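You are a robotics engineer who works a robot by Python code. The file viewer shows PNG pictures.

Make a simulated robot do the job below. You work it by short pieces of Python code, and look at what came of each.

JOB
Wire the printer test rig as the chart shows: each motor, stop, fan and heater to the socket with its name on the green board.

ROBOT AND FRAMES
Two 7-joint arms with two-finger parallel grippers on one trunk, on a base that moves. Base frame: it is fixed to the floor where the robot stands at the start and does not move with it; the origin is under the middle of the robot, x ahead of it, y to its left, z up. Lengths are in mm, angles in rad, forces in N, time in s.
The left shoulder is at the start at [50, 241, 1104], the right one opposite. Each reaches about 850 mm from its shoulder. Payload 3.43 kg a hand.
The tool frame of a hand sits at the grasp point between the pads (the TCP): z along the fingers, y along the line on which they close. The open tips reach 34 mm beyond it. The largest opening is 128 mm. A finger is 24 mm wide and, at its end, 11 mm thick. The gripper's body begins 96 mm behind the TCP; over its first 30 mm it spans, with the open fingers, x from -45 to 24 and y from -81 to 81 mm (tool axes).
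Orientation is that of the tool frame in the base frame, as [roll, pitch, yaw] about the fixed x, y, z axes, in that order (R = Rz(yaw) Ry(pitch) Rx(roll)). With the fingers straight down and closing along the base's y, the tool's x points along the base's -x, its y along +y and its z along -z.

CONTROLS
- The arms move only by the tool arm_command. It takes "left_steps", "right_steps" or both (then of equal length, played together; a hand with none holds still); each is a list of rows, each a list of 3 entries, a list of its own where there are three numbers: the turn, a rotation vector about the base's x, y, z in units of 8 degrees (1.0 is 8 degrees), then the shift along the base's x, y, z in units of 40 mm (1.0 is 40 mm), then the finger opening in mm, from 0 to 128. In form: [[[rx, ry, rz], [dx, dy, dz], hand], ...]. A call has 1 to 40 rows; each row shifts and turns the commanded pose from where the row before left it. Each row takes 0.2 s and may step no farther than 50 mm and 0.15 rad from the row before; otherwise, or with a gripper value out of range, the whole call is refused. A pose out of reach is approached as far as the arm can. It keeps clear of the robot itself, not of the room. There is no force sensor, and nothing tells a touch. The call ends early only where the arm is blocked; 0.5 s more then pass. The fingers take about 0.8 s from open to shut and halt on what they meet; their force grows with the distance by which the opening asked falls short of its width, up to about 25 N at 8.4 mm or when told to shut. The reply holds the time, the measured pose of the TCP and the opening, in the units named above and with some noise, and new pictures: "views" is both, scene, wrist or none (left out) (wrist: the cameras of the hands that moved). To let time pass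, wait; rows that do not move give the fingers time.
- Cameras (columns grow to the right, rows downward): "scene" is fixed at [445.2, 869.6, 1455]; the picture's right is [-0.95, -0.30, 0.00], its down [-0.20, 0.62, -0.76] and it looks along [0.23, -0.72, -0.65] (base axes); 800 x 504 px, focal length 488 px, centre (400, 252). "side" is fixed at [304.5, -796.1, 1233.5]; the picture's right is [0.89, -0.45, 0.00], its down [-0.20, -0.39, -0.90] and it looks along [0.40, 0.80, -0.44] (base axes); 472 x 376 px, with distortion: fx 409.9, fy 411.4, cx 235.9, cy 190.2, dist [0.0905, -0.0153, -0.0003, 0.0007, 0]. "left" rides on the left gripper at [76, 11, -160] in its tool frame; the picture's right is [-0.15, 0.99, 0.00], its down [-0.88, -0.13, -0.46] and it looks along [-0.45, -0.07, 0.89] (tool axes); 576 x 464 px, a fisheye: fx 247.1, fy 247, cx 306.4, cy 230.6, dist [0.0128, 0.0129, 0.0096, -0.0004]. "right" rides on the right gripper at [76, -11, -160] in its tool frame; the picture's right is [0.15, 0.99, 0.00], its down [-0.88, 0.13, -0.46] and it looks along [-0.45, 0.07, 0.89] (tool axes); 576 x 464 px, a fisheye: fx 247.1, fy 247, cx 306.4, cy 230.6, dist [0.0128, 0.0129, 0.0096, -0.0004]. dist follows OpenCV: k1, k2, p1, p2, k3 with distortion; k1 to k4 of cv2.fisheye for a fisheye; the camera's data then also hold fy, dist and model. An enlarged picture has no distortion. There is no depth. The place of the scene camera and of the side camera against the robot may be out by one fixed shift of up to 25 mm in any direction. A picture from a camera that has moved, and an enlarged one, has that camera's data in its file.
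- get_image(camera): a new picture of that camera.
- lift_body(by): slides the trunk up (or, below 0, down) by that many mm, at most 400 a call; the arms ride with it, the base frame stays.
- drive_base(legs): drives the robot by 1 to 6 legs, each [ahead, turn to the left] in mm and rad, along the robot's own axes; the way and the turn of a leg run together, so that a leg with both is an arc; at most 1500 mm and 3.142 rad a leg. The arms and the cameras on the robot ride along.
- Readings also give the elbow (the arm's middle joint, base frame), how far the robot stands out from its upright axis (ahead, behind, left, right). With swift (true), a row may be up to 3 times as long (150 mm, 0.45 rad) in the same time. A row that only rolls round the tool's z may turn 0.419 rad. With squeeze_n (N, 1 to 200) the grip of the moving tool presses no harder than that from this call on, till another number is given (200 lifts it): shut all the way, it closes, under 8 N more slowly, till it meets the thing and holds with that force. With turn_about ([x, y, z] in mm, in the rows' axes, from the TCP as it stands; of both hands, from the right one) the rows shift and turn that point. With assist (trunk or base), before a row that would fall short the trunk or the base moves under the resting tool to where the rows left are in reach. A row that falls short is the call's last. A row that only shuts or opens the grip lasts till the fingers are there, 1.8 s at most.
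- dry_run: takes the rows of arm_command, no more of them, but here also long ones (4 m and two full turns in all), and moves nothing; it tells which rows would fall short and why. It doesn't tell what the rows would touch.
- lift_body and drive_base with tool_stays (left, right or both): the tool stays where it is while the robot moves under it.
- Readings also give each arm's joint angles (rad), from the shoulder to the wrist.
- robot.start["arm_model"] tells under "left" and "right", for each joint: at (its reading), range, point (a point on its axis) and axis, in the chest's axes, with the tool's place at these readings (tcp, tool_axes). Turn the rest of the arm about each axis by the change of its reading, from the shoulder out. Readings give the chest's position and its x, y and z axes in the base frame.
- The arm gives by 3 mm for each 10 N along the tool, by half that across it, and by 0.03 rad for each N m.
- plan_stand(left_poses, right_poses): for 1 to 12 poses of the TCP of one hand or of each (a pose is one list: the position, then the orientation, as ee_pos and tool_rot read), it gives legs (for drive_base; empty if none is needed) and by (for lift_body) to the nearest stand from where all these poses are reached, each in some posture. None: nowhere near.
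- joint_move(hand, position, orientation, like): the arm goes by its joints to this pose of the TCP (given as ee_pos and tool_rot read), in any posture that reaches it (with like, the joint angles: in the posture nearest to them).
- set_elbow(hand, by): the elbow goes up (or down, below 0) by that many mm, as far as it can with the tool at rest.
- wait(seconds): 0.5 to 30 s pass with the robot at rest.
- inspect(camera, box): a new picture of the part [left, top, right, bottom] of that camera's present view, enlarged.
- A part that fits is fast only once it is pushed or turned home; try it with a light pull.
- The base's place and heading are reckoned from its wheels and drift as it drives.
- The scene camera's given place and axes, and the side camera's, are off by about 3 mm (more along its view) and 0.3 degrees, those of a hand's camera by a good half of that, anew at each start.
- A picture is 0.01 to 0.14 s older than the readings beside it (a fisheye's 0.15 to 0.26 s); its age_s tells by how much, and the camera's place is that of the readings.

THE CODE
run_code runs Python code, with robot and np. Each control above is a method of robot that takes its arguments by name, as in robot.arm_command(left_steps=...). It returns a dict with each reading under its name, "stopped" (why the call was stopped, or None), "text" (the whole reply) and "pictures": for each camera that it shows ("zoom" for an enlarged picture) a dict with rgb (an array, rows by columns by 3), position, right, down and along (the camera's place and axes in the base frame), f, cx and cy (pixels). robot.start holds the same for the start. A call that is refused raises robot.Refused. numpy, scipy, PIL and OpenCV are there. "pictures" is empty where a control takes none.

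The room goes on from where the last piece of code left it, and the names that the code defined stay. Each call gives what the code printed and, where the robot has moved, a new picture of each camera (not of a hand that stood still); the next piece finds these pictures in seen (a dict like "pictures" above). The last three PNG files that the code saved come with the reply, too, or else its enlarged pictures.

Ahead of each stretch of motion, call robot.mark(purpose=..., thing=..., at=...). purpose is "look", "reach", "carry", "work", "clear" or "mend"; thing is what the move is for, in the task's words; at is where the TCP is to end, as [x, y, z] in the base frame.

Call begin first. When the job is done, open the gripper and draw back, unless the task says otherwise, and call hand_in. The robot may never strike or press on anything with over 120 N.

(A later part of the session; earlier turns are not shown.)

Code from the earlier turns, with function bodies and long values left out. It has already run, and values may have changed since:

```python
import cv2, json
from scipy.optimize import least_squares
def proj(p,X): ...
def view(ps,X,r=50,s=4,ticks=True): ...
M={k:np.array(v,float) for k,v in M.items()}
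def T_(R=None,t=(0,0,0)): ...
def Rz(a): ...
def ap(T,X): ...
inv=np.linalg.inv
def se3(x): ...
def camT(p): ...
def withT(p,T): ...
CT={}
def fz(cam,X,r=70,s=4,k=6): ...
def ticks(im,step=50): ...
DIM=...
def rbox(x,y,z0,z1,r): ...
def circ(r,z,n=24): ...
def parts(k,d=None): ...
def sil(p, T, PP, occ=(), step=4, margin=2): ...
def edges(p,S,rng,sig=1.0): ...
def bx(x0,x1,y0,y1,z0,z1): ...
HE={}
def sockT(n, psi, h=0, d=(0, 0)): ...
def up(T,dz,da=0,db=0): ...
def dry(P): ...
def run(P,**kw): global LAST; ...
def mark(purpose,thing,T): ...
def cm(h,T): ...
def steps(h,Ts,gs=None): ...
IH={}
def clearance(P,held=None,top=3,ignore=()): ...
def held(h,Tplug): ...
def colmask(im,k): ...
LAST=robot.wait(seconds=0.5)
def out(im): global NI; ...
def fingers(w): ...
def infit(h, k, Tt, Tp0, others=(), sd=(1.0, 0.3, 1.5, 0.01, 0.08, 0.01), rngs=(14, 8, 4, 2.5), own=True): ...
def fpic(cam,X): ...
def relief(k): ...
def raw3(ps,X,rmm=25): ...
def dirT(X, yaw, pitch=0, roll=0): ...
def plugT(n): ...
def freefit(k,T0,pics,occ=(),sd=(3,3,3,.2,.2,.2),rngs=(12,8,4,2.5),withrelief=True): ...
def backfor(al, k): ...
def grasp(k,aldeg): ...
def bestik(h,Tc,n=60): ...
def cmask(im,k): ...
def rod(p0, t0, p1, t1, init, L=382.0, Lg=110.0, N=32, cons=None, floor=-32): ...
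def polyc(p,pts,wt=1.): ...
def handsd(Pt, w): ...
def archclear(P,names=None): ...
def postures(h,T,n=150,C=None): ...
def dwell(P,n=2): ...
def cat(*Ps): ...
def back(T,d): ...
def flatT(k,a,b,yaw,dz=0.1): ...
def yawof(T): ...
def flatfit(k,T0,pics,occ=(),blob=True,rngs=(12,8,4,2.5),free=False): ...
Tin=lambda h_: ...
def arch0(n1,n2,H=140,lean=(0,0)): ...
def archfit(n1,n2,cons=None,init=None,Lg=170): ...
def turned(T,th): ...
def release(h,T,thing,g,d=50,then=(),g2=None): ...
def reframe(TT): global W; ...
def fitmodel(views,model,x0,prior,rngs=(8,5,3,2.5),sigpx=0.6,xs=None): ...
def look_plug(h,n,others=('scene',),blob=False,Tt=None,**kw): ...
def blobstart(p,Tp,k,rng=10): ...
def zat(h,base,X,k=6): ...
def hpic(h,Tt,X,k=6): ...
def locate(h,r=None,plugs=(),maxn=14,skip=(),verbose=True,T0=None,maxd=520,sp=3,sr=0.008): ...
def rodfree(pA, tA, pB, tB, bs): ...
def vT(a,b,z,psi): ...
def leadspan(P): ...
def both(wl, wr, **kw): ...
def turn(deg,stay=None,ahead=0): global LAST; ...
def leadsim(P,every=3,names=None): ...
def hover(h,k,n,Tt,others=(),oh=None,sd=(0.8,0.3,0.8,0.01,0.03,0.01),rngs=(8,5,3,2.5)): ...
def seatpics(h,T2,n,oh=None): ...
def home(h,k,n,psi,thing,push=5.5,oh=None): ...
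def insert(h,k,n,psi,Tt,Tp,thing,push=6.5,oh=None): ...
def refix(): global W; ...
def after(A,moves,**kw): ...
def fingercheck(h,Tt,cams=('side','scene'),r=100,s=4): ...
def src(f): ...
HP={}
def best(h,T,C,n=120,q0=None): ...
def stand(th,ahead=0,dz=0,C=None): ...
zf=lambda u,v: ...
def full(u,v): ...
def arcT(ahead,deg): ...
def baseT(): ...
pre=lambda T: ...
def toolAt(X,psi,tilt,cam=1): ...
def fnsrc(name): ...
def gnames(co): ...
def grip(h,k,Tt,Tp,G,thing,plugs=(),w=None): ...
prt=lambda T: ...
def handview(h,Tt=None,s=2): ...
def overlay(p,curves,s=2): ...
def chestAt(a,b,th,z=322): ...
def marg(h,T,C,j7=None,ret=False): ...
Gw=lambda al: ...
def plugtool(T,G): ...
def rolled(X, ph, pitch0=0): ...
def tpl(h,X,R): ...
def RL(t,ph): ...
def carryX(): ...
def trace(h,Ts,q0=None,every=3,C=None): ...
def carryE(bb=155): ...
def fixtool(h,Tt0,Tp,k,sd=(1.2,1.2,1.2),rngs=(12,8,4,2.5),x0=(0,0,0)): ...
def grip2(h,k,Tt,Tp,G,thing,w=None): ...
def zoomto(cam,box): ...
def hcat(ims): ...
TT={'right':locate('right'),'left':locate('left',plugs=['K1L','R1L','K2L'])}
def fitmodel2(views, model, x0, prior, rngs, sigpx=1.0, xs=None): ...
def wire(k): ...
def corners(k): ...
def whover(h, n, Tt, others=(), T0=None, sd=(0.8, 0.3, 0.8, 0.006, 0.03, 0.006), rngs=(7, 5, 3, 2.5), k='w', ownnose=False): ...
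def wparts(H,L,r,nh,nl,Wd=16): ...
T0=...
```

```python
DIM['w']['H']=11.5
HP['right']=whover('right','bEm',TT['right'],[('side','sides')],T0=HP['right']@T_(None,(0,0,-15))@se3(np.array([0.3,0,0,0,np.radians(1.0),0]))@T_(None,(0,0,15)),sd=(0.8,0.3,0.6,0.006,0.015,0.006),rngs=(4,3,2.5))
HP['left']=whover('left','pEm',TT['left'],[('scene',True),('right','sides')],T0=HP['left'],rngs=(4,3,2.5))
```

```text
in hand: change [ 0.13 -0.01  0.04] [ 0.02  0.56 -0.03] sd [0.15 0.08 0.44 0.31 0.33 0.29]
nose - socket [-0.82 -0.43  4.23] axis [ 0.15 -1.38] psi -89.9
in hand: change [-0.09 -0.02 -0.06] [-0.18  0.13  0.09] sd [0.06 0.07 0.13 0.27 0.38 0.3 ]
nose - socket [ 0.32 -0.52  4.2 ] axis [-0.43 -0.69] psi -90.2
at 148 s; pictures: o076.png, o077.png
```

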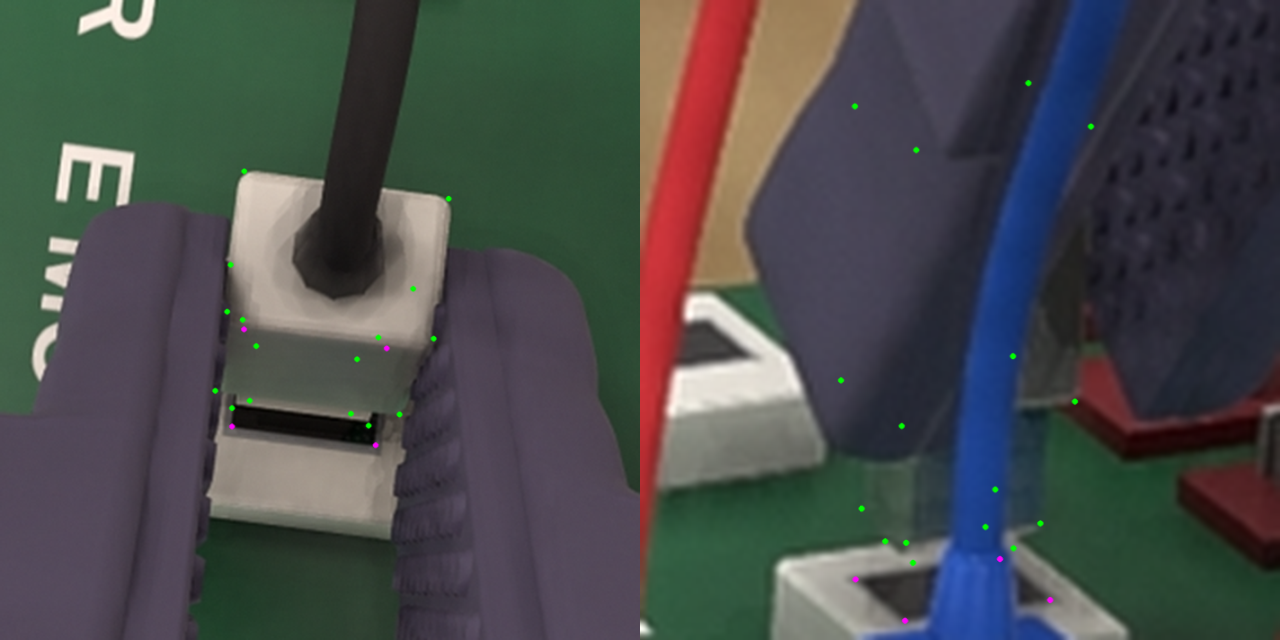

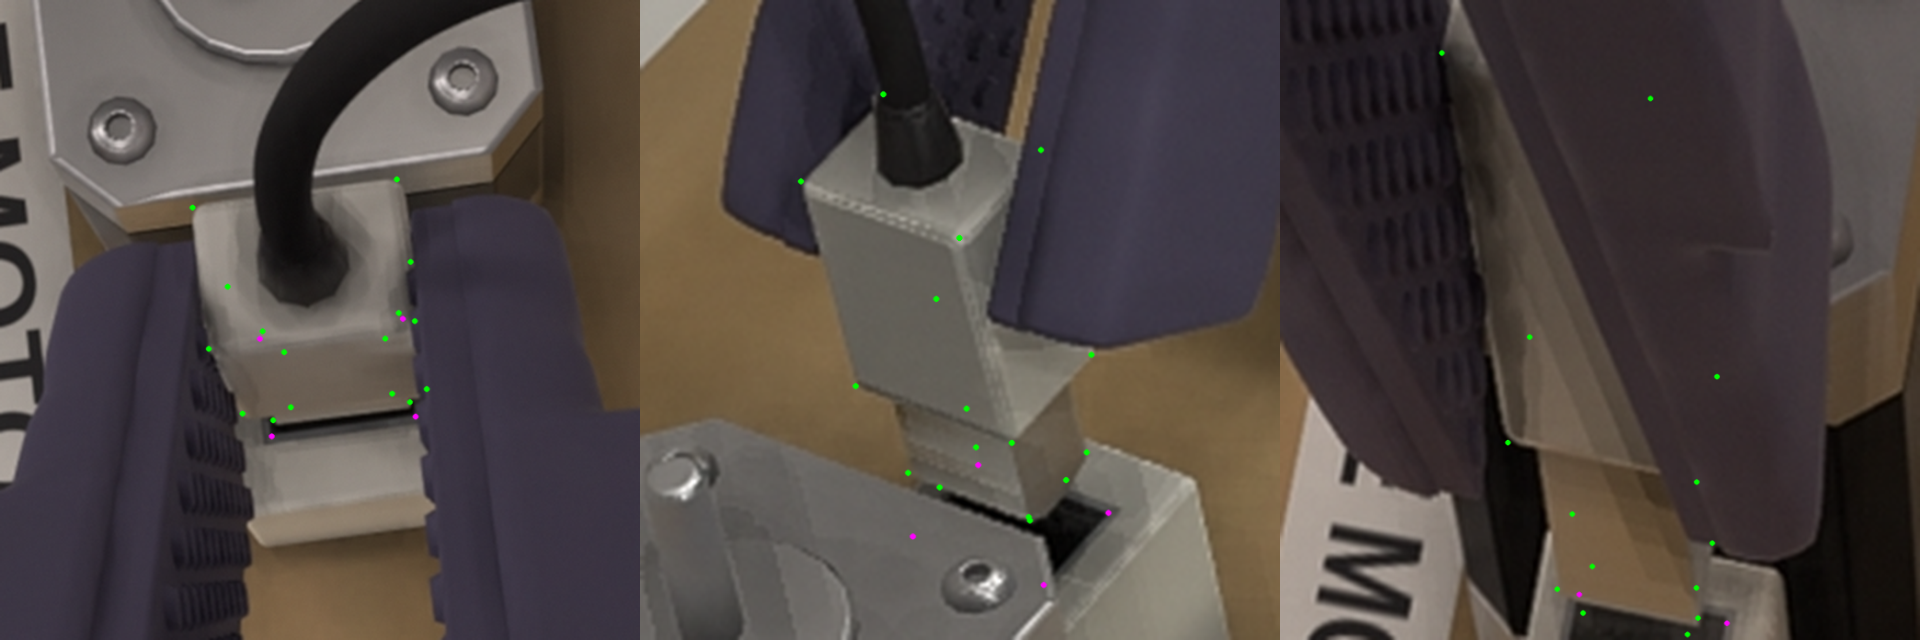

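```python
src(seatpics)
ok=insert('right','w','bEm',-90,TT['right'],HP['right'],'white plug in the E MOTOR socket on the board'); print(ok)
```

```text
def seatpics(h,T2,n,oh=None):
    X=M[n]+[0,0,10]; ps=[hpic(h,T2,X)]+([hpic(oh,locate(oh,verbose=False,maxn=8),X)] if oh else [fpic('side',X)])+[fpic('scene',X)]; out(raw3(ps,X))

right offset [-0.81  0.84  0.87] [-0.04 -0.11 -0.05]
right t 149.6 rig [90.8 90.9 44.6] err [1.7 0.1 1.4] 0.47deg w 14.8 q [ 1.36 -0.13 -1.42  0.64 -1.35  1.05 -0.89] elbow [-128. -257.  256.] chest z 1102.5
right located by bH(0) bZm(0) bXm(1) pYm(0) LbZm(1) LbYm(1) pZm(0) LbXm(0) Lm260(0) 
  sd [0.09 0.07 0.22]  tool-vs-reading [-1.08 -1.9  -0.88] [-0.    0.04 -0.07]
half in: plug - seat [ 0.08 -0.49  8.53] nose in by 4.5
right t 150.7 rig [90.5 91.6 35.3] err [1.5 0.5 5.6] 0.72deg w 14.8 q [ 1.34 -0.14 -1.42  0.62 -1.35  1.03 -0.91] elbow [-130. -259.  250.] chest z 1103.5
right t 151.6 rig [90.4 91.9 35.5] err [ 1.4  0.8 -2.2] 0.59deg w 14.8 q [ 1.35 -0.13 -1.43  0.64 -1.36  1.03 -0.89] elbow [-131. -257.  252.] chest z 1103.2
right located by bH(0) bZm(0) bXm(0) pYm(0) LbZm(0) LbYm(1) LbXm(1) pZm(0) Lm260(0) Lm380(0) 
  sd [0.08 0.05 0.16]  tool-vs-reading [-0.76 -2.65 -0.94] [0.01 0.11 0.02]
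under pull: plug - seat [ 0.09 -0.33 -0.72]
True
at 152 s; pictures: scene, right, side, o078.png
```

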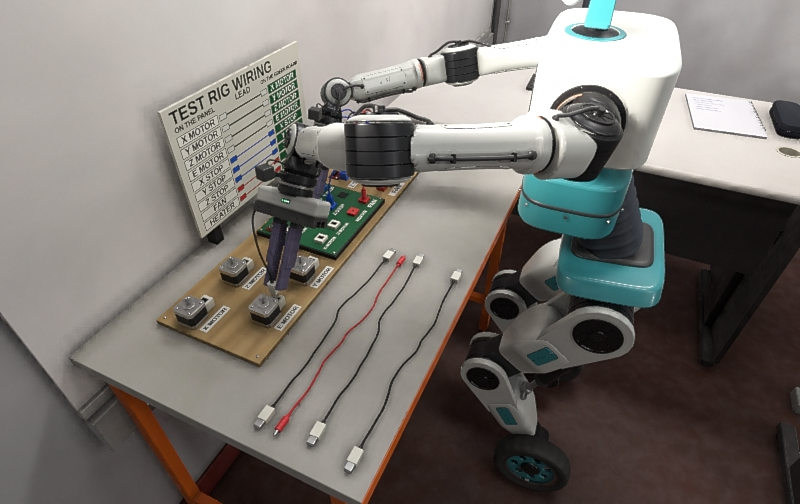

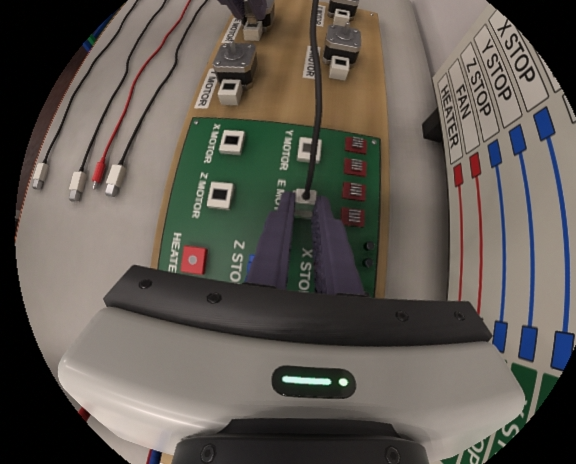

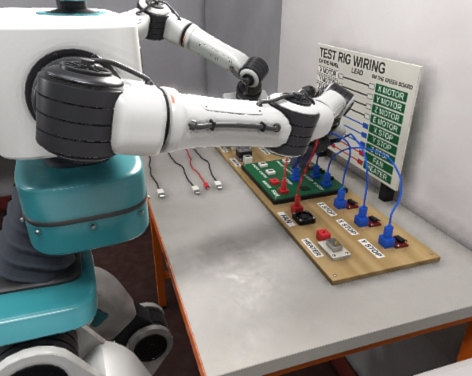

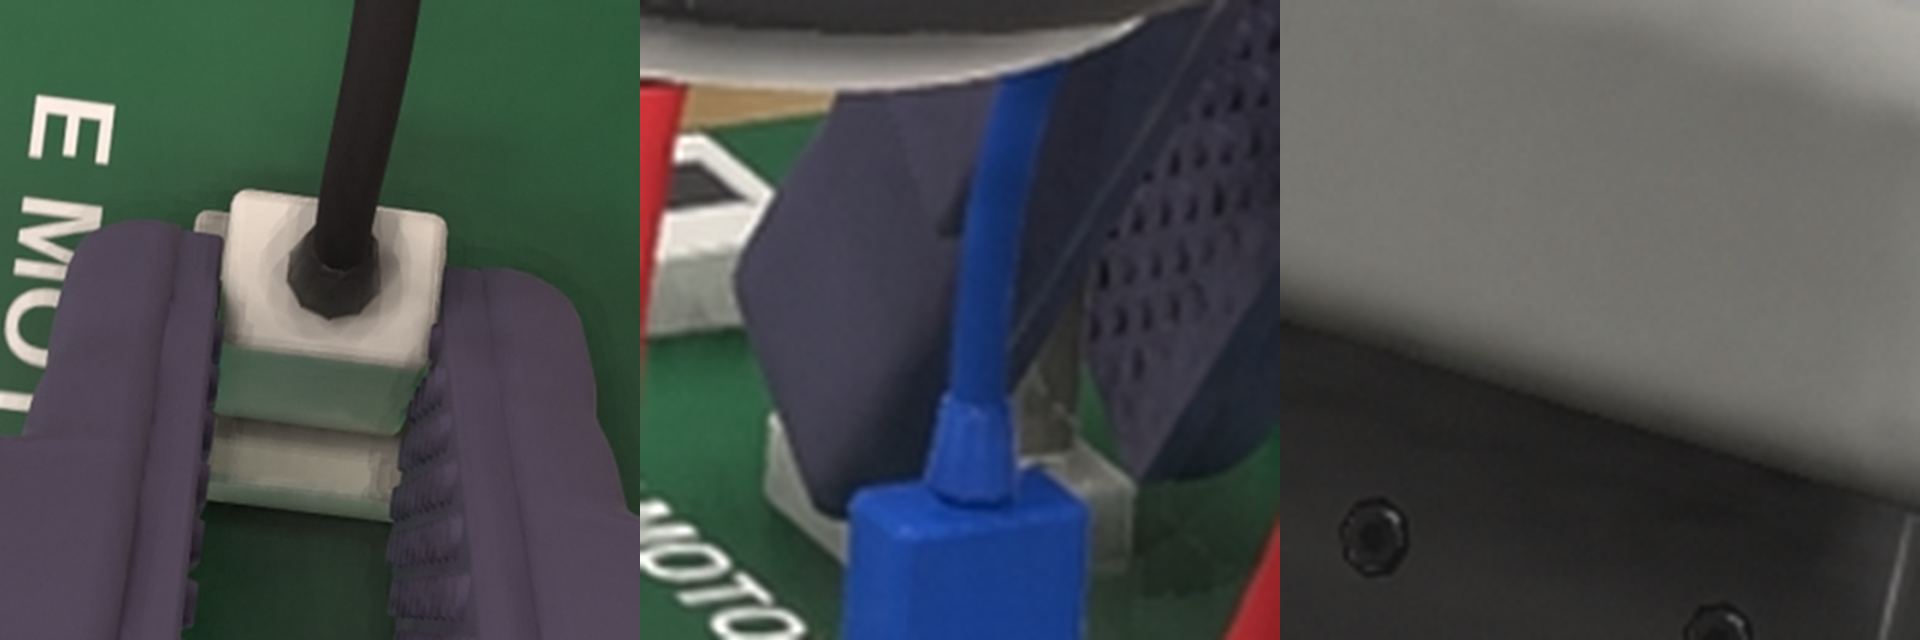

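```python
TT['right']=insert.T
TT['left']=locate('left',sr=0.003)
ok=insert('left','w','pEm',-90,TT['left'],HP['left'],'white plug in the socket of the E MOTOR',oh='right'); print(ok)
```

```text
left located by pZm(0) pXm(0) Lm320(0) Lm440(1) 
  sd [0.2  0.29 0.4 ]  tool-vs-reading [-0.45 -1.44 -0.77] [-0.03  0.05  0.13]
left offset [-0.75  1.54  1.73] [ 0.16 -0.04  0.07]
left t 153.1 rig [ -4.4 337.7  42.1] err [ 1.3 -0.3 -0.3] 0.24deg w 15.2 q [ 1.8   0.74 -2.19  1.58 -1.86  1.54  2.38] elbow [-228.  355.  360.] chest z 1103.3
left located by pZm(0) pXm(0) Lm320(0) Lm440(0) 
  sd [0.33 0.48 0.72]  tool-vs-reading [-0.44 -1.02  0.84] [-0.01  0.2   0.29]
half in: plug - seat [0.02 0.5  9.38] nose in by 3.6
left t 154.2 rig [ -5.2 337.8  33.1] err [0.6 0.3 4.2] 0.72deg w 15.2 q [ 1.78  0.73 -2.19  1.56 -1.87  1.53  2.39] elbow [-226.  351.  356.] chest z 1102.0
left t 155.1 rig [ -5.  339.4  33.6] err [ 1.1  1.9 -3.3] 0.30deg w 15.2 q [ 1.78  0.74 -2.19  1.57 -1.87  1.53  2.38] elbow [-228.  357.  357.] chest z 1102.6
left located by pZm(0) pXm(0) Lm320(0) Lm440(0) 
  sd [0.29 0.44 0.7 ]  tool-vs-reading [-0.06 -2.6  -0.11] [0.01 0.18 0.23]
under pull: plug - seat [-0.06  0.53 -0.15]
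True
at 155 s; pictures: scene, left, side, o079.png
```

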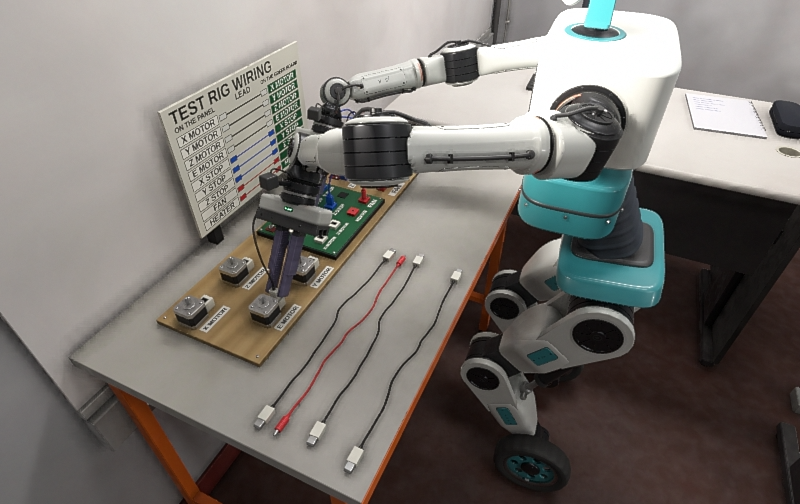

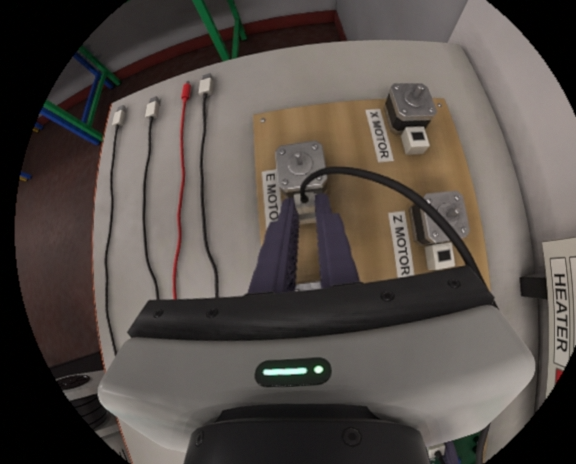

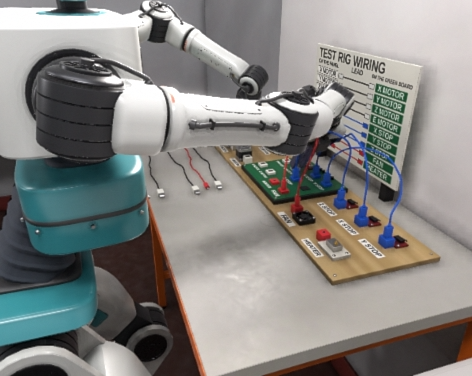

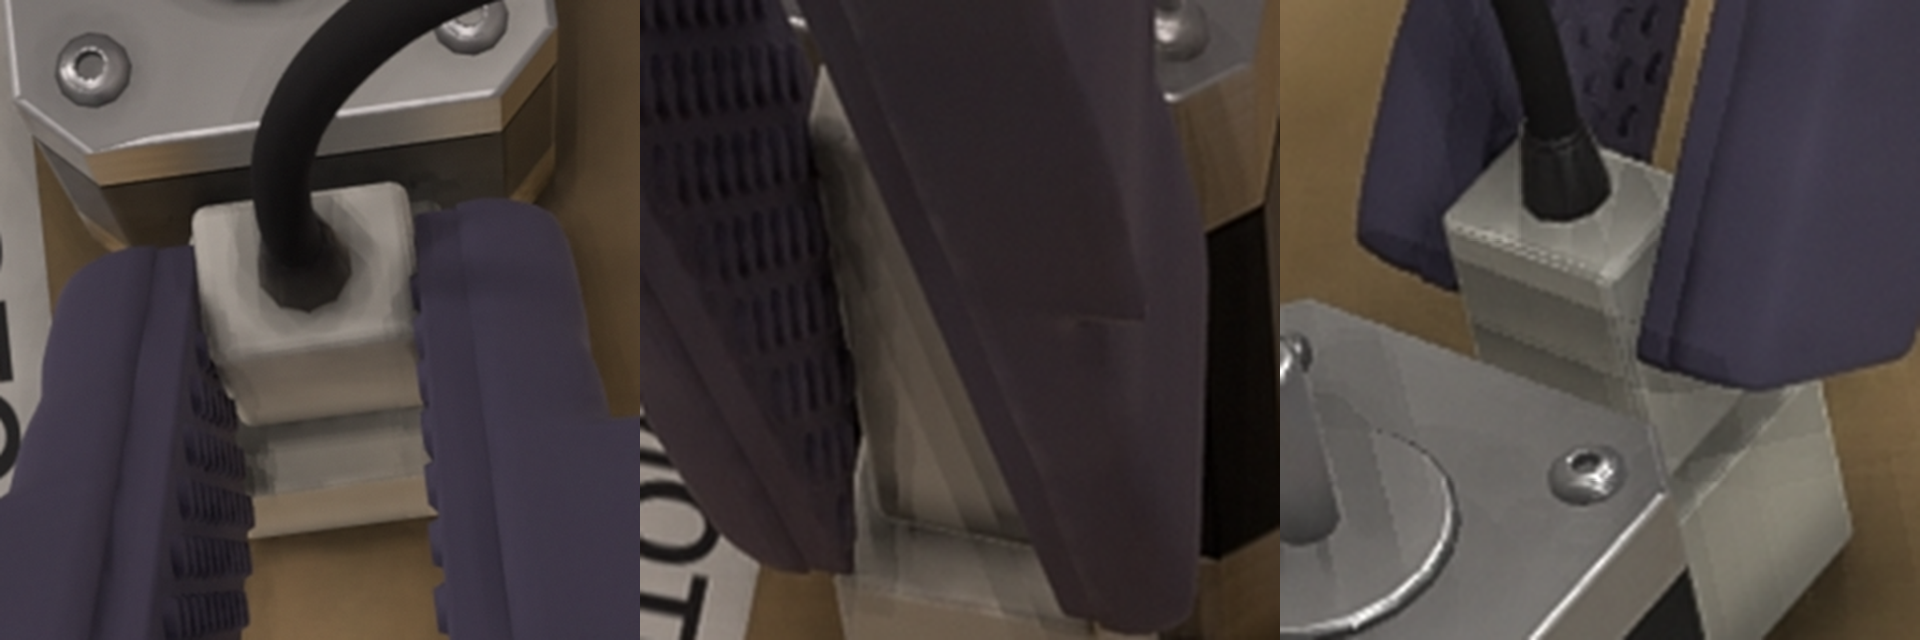

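```python
out(hcat([cv2.resize(zoomto('right',[40,300,240,464]),(900,738)),cv2.resize(zoomto('side',[270,90,390,210]),(900,900))]))
out(hcat([cv2.resize(zoomto('scene',[230,90,370,230]),(1200,756)),cv2.resize(zoomto('left',[380,260,576,464]),(730,756))]))
```

```text
at 155 s; pictures: o080.png, o081.png
```

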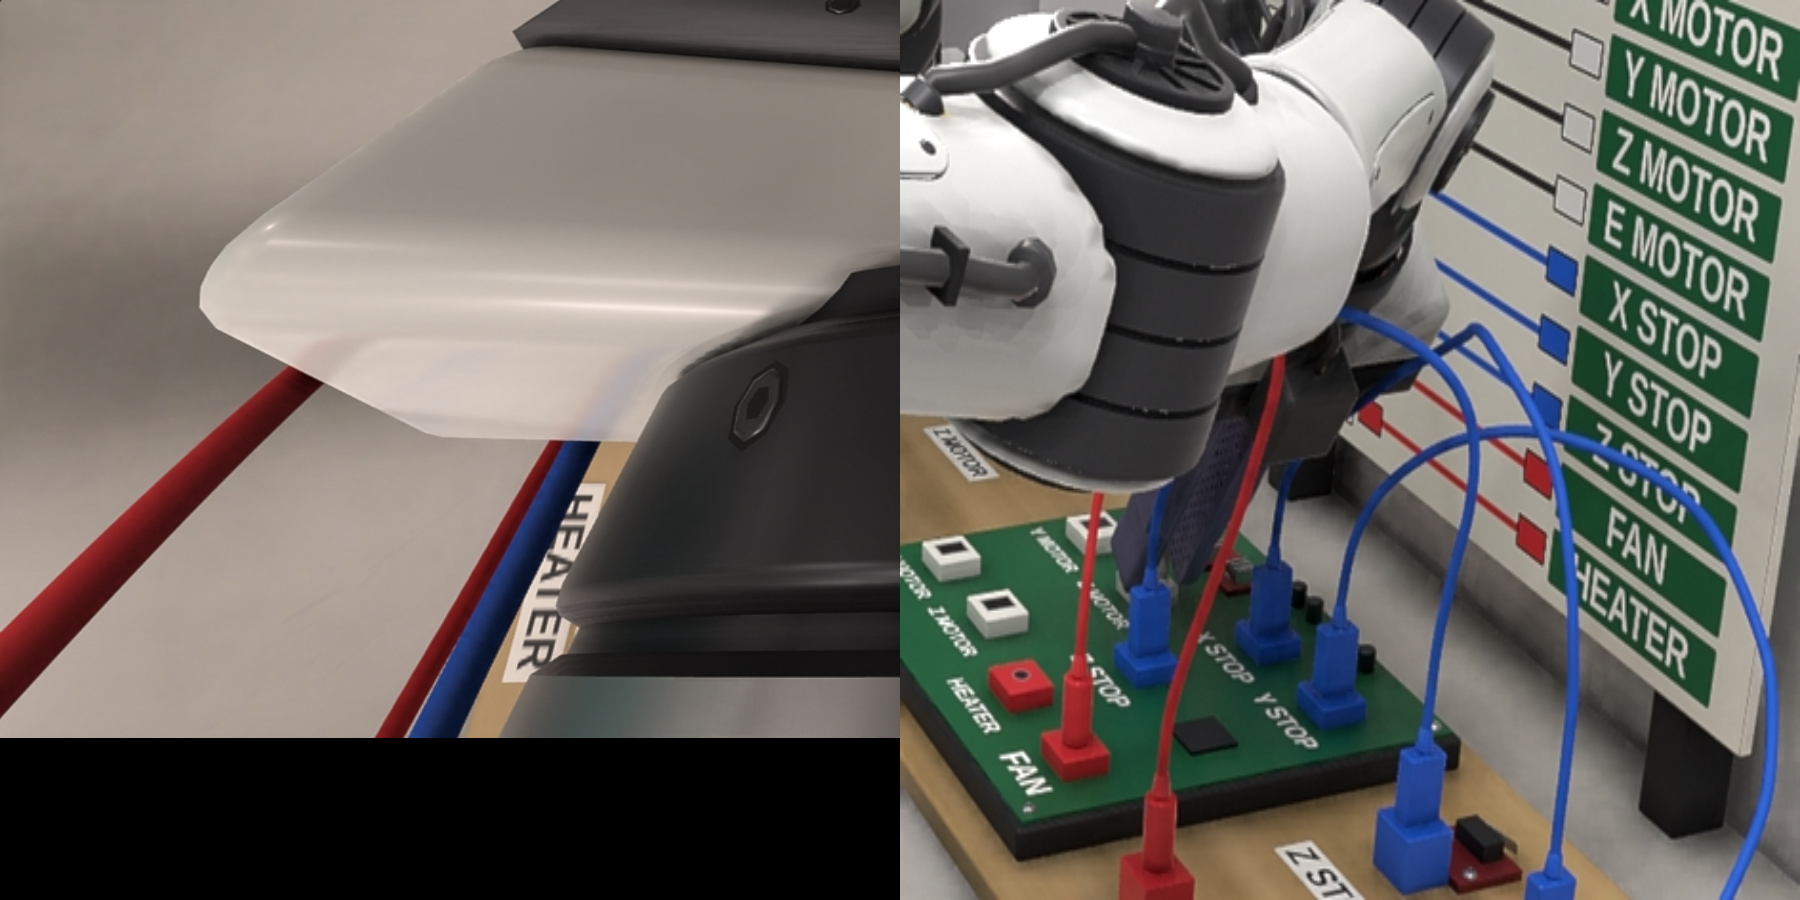

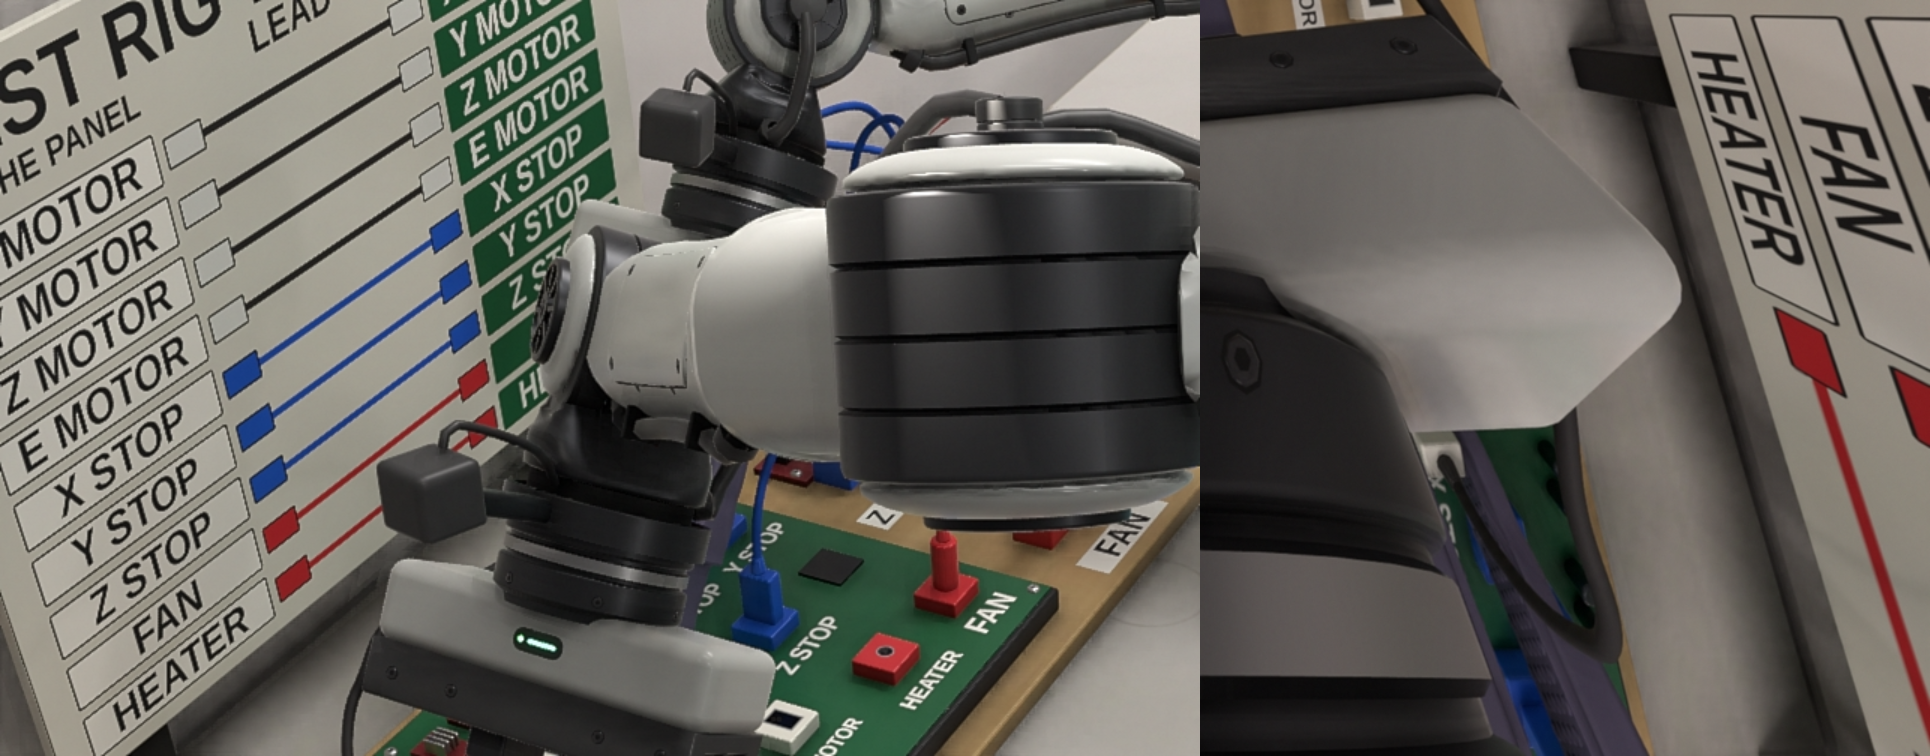

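```python
Gn=lambda al:grasp('w',al)
PK={n:flatT('w',*plugT(n)[:2,3],yawof(plugT(n)),0.3) for n in('K1L','K1R','K2L','K2R','K3L','K3R')}
for a,b,th in [(-530,80,30),(-530,80,38),(-540,120,30),(-540,120,36),(-530,160,25),(-530,160,32),(-560,160,32)]:
    C=chestAt(a,b,th); r_=[marg('left',PK[n+'L']@Gn(55),C,ret=True) for n in('K1','K2','K3')]
    print((a,b,th),'L',[(m,None if q is None else float(q[6])) for m,q in r_],'R',[marg('right',PK[n+'R']@Gw(55),C) for n in('K1','K2','K3')])
for a,b,th in [(-488,90,0),(-488,130,-4),(-488,130,-10),(-488,170,-10)]:
    C=chestAt(a,b,th)
    print(' ins',(a,b,th),'L',[marg('left',sockT(n,-90)@Gn(55),C,ret=True) for n in('pXm','pZm')],'R',[marg('right',sockT(n,-90)@Gw(55),C) for n in('bXm','bZm','bYm')])
```

```text
(-530, 80, 30) L [(0.29, 2.43), (0.28, 2.68), (0.19, 2.81)] R [0.14, 0.18, 0.05]
(-530, 80, 38) L [(0.23, 2.29), (0.31, 2.56), (0.27, 2.71)] R [0.19, 0.23, 0.26]
(-540, 120, 30) L [(0.32, 2.43), (0.24, 2.7), (0.14, 2.86)] R [0.19, 0.23, 0.19]
(-540, 120, 36) L [(0.18, 2.33), (0.26, 2.62), (0.19, 2.77)] R [0.18, 0.23, 0.31]
(-530, 160, 25) L [(0.27, 2.58), (0.15, 2.85), (-1, None)] R [0.19, 0.25, 0.16]
(-530, 160, 32) L [(0.23, 2.47), (0.17, 2.75), (0.09, 2.91)] R [0.23, 0.24, 0.29]
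(-560, 160, 32) L [(0.15, 2.36), (0.22, 2.66), (0.15, 2.84)] R [0.19, 0.22, 0.3]
 ins (-488, 90, 0) L [(0.4, array([ 1.65,  0.25, -2.17,  0.91, -1.64,  1.53, -0.91])), (0.34, array([ 1.57, -0.07, -2.11,  0.63, -1.61,  1.64, -0.89]))] R [0.76, 0.89, 0.58]
 ins (-488, 130, -4) L [(0.42, array([ 1.66,  0.29, -2.14,  1.  , -1.64,  1.58, -0.81])), (0.33, array([ 1.57, -0.05, -2.1 ,  0.66, -1.59,  1.67, -0.81]))] R [0.76, 0.9, 0.55]
 ins (-488, 130, -10) L [(0.41, array([ 1.69,  0.48, -2.14,  1.18, -1.68,  1.59, -0.72])), (0.37, array([ 1.65,  0.15, -2.17,  0.92, -1.52,  1.64, -0.68]))] R [0.59, 0.73, 0.33]
 ins (-488, 170, -10) L [(0.39, array([ 1.68,  0.38, -2.13,  1.12, -1.64,  1.62, -0.69])), (0.34, array([ 1.62,  0.02, -2.18,  0.76, -1.48,  1.67, -0.7 ]))] R [0.69, 0.82, 0.44]
at 155 s; pictures: none, as the robot has not moved
```

```python
B0=baseT(); goal=chestAt(-548,105,34,0)
def legsT(legs):
    T=np.eye(4)
    for d_,t_ in legs: T=T@arcT(d_,t_)
    return T
th0=np.degrees(np.arctan2(B0[1,0],B0[0,0])); print(B0[:2,3],th0)
for tt in (55,65,75):
    f=lambda x:((B0@legsT([(-x[0],0),(40,tt),(x[1],34-th0-tt)]))[:2,3]-goal[:2,3]); x=least_squares(f,[250,200]).x; print(tt,x.round())
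tt=65; x=least_squares(lambda x:((B0@legsT([(-x[0],0),(40,tt),(x[1],34-th0-tt)]))[:2,3]-goal[:2,3]),[250,200]).x
LEGS=[(-x[0],0),(40,tt),(x[1],34-th0-tt)]; Bn=B0@legsT(LEGS); pre=lambda T:B0@inv(Bn)@T
GmL,GmR=Gn(55),Gw(55); GL=PK['K1L']@GmL; GR=PK['K1R']@GmR
SL=held('left',sockT('pEm',-90)); SR=held('right',sockT('bEm',-90))
L1=T_(RL(20,-180)@Rz(np.radians(25)),(-290,520,130)); R1=toolAt((-150,135,110),-70,-12)
print(np.round(pre(L1),2),np.round(pre(R1),2))
A={**steps('left',[SL,SL],[0,24]),**steps('right',[SR,SR],[0,22])}
B=after(A,{'left':dict(w=[cm('left',back(SL,42)),up(back(SL,60),25,-55,0),pre(L1)],g=[24,24,23]),
           'right':dict(w=[cm('right',back(SR,40)),up(back(SR,45),70,-5,8),up(back(SR,45),95,-110,-10),toolAt((-140,-80,150),-90,8),pre(R1)],g=[22,22,22,22,22])})
PA=cat(A,B); archclear(PA); clearance(PA); dry(PA)
IHs=dict(IH); IH['left']=inv(GmL); IH['right']=inv(GmR)
PB=after(PA,{'right':dict(w=[pre(up(GR,20)),pre(GR),pre(held('right',dirT((-131,147,-12),-90,50)))],g=24),'left':dict(w=[pre(up(GL,90))])}); PC=after(cat(PA,PB),{'left':dict(w=[pre(up(GL,20)),pre(GL)],g=24)})
dry(cat(PA,PB,PC)); IH.update(IHs); Q=trace('left',cat(PA,PB,PC)['left'][0],every=8)
```

```text
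[-486.34  -97.89] 3.365796023469735
55 [287. 279.]
65 [250. 255.]
75 [218. 236.]
[[  0.8    0.58   0.17 -52.88]
 [  0.52  -0.8    0.29 127.73]
 [  0.31  -0.14  -0.94 130.  ]
 [  0.     0.     0.     1.  ]] [[   0.18    0.98   -0.04 -128.6 ]
 [   0.96   -0.18   -0.2  -274.88]
 [  -0.21   -0.     -0.98  110.  ]
 [   0.      0.      0.      1.  ]]
near arches {('r', 'F', 'body'): (-8, 3), ('r', 'F', 'wrist'): (18, 2), ('r', 'Zs', 'fing'): (-7, 4), ('r', 'Zs', 'body'): (-21, 3), ('r', 'Zs', 'cam'): (17, 1), ('r', 'Zs', 'wrist'): (0, 0), ('r', 'Ys', 'body'): (11, 0), ('r', 'Ys', 'wrist'): (25, 1), ('r', 'Xs', 'fing'): (2, 2), ('r', 'Xs', 'body'): (-18, 0), ('r', 'Xs', 'wrist'): (0, 0)}
clearance {'l body': (62.6, 'shaft pYm', 1), 'l cam': (149.0, 'shaft pYm', 0), 'l wrist': (129.7, 'shaft pYm', 0), 'l fing': (-2.5, 'plug pEm', 0), 'r body': (60.2, 'chart', 2), 'r cam': (100.0, 'chart', 0), 'r wrist': (87.4, 'chart', 0), 'r fing': (-2.6, 'plug bEm', 0)}
  between hands 36
rows 18 | every row is in reach
rows 39 | left hand would fall short: row 24, 25 (row 24: the arm would meet the other arm; short by 18.0 mm and 0.087 rad; the last pose is in reach with the trunk moved by 50.0 mm; with assist the robot looks for a place from which the rows are in reach)
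0 [ 1.79  0.74 -2.19  1.57 -1.86  1.53  2.38] 0.0
8 [ 1.98  0.73 -2.05  1.97 -1.7   1.66  2.22] 0.0
16 [ 1.97  0.61 -1.93  1.97 -1.58  1.56  1.83] 0.0
24 [ 1.74 -0.08 -2.15  1.23 -1.94  1.67  2.27] 0.0
32 [ 1.72 -0.11 -2.16  1.18 -1.95  1.68  2.27] 0.0
38 [ 1.52 -0.18 -2.25  1.01 -2.02  1.58  2.32] 0.0
at 155 s; pictures: scene, side
```

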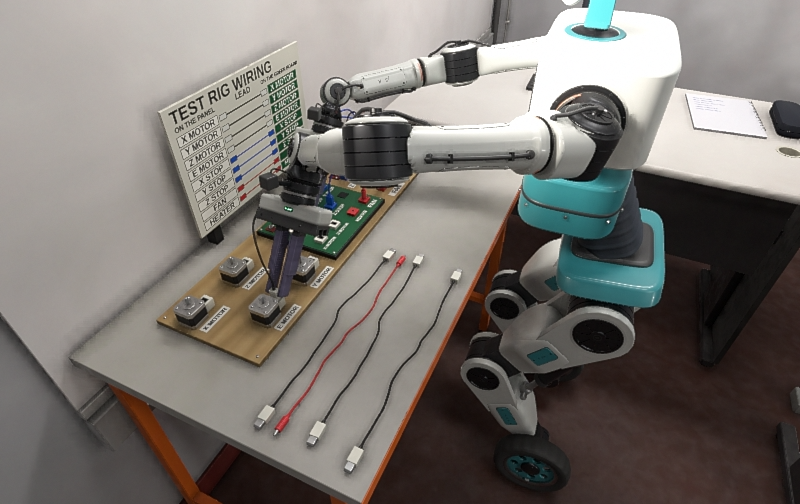

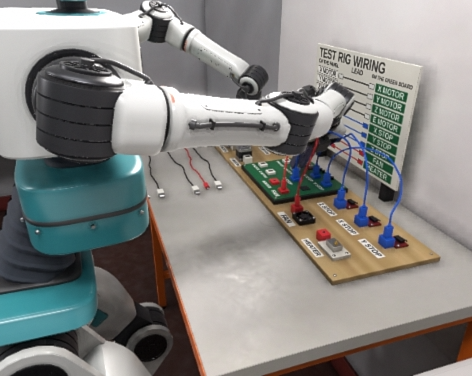

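```python
L1=T_(RL(12,-180)@Rz(np.radians(20)),(-270,560,110))
B=after(A,{'left':dict(w=[cm('left',back(SL,42)),up(back(SL,60),25,-55,0),pre(L1)],g=[24,24,24],vmax=22),
           'right':dict(w=[cm('right',up(SR,55,0,-10)),up(SR,118,-8,-10),up(SR,122,-120,-25),toolAt((-140,-80,150),-90,10),pre(R1)],g=22)})
PA=cat(A,B); archclear(PA); clearance(PA); dry(PA)
for i in range(2,9): archclear({'right':([PA['right'][0][i]],[22])})
IHs=dict(IH); IH['left']=inv(GmL); IH['right']=inv(GmR)
L2=T_(RL(5,-180),(-135,560,80))
PB=after(PA,{'right':dict(w=[pre(up(GR,20)),pre(GR),pre(held('right',dirT((-131,147,-12),-90,50)))],g=24),'left':dict(w=[pre(L2)])}); PC=after(cat(PA,PB),{'left':dict(w=[pre(up(GL,20)),pre(GL)],g=24)})
dry(cat(PA,PB,PC)); IH.update(IHs)
```

```text
near arches {('r', 'F', 'body'): (-4, 2), ('r', 'F', 'wrist'): (18, 1), ('r', 'Zs', 'fing'): (-4, 3), ('r', 'Zs', 'body'): (-20, 3), ('r', 'Zs', 'cam'): (17, 1), ('r', 'Zs', 'wrist'): (0, 0), ('r', 'Ys', 'body'): (11, 0), ('r', 'Ys', 'wrist'): (25, 1), ('r', 'Xs', 'fing'): (2, 2), ('r', 'Xs', 'body'): (-18, 0), ('r', 'Xs', 'wrist'): (0, 0)}
clearance {'l body': (62.6, 'shaft pYm', 1), 'l cam': (149.0, 'shaft pYm', 0), 'l wrist': (129.7, 'shaft pYm', 0), 'l fing': (-2.5, 'plug pEm', 0), 'r body': (60.2, 'chart', 2), 'r cam': (100.0, 'chart', 0), 'r wrist': (87.4, 'chart', 0), 'r fing': (-2.6, 'plug bEm', 0)}
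  between hands 85
rows 18 | every row is in reach
near arches {('r', 'F', 'body'): (-4, 0), ('r', 'F', 'wrist'): (19, 0), ('r', 'Zs', 'fing'): (1, 0), ('r', 'Zs', 'body'): (-9, 0), ('r', 'Zs', 'cam'): (26, 0), ('r', 'Zs', 'wrist'): (0, 0), ('r', 'Ys', 'body'): (16, 0), ('r', 'Xs', 'fing'): (2, 0), ('r', 'Xs', 'body'): (-13, 0), ('r', 'Xs', 'wrist'): (0, 0)}
near arches {('r', 'F', 'body'): (1, 0), ('r', 'F', 'wrist'): (25, 0), ('r', 'Zs', 'fing'): (-4, 0), ('r', 'Zs', 'body'): (-20, 0), ('r', 'Zs', 'wrist'): (3, 0), ('r', 'Xs', 'fing'): (13, 0), ('r', 'Xs', 'body'): (-1, 0), ('r', 'Xs', 'wrist'): (24, 0)}
near arches {('r', 'F', 'body'): (24, 0), ('r', 'Zs', 'fing'): (6, 0), ('r', 'Zs', 'body'): (6, 0)}
near arches {('r', 'Zs', 'fing'): (21, 0)}
near arches {('r', 'Zs', 'fing'): (24, 0)}
near arches {}
near arches {}
rows 43 | every row is in reach
at 155 s; pictures: scene, side
```

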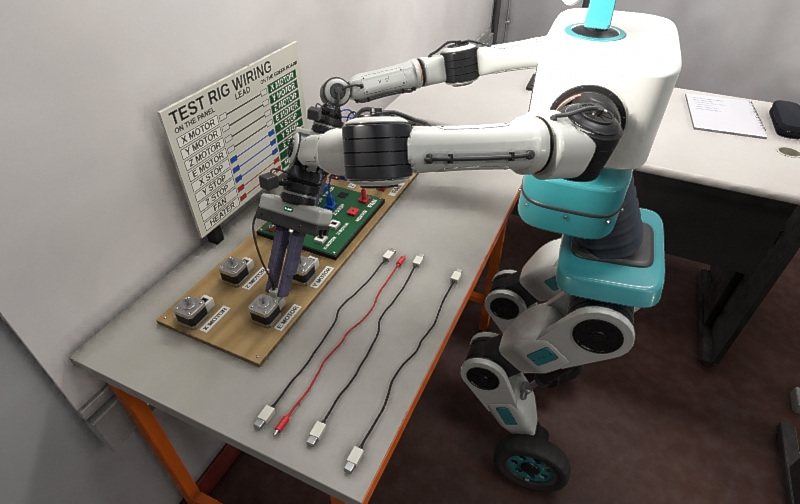

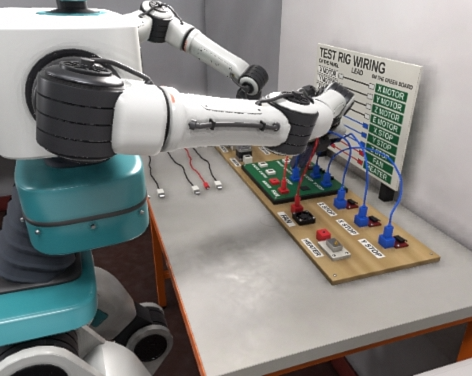

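```python
mark('clear','black lead of the E MOTOR',pre(R1))
run(PA)
```

```text
left t 159.5 rig [-14.  153.8 109.2] err [ 1.5  1.7 -0.8] 0.33deg w 24.1 q [ 1.89  0.69 -1.93  1.77 -1.55  1.46  1.67] elbow [-226.  341.  393.] chest z 1106.5
right t 159.5 rig [-126.7 -274.4  108.6] err [ 2.   0.2 -1.4] 0.15deg w 22.0 q [ 1.8   0.75 -1.76  2.15 -1.44  1.66  0.06] elbow [-174. -520.  374.] chest z 1106.5
at 159 s; pictures: scene, right, left, side
```

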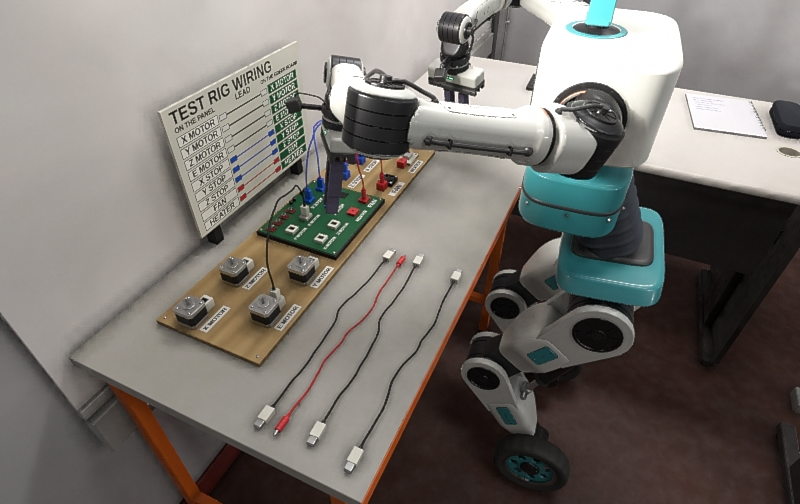

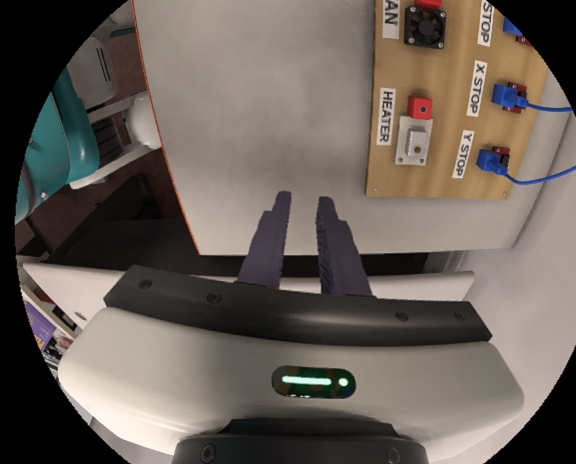

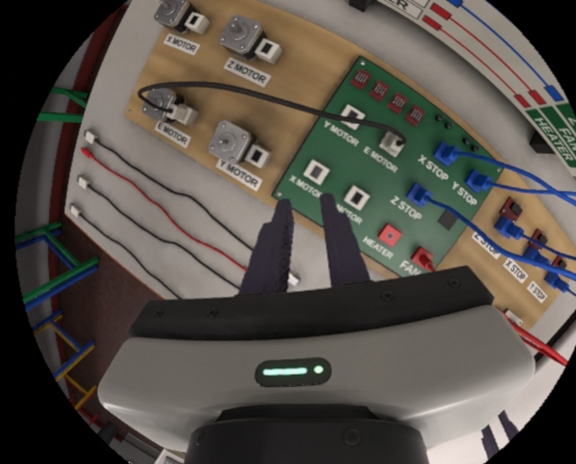

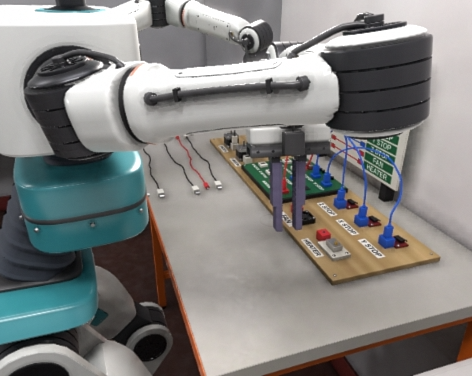

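```python
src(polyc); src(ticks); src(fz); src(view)
Tl=locate('left')
pL=handview('left',Tl); pS=withT(robot.get_image(camera='scene')['pictures']['scene'],CT['scene'])
qS=view([pS],np.array([40,240,70.]),80,6); 
zs=withT(robot.inspect(camera='scene',box=[225,170,355,310])['pictures']['zoom'],CT['scene'])
out(hcat([ticks(cv2.resize(pL['rgb'][0:260,100:460],None,fx=3,fy=3,interpolation=cv2.INTER_CUBIC)),ticks(zs['rgb'])]))
```

```text
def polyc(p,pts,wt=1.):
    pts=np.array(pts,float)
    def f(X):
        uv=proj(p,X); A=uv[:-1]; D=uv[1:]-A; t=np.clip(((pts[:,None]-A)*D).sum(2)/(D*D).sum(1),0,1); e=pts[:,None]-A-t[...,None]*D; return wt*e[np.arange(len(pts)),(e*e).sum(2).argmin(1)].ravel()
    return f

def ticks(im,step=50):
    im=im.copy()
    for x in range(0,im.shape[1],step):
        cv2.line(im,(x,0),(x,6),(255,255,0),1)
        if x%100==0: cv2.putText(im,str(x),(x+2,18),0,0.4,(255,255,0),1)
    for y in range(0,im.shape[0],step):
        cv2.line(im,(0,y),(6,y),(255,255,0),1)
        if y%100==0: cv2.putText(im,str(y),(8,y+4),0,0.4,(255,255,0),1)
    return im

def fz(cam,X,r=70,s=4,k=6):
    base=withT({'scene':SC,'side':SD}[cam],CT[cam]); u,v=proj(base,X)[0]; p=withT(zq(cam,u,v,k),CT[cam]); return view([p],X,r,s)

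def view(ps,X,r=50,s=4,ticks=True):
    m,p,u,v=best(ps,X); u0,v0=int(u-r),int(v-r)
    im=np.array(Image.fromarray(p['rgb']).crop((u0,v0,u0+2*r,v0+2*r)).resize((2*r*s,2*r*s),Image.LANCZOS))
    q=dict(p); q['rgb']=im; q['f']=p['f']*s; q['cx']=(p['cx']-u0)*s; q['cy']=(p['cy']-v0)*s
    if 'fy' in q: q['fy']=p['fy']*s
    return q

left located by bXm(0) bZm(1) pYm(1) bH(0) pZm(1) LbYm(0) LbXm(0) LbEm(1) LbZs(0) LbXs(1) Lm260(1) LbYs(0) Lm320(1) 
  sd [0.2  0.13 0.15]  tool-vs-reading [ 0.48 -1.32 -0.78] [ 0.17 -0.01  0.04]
at 159 s; pictures: o082.png
```

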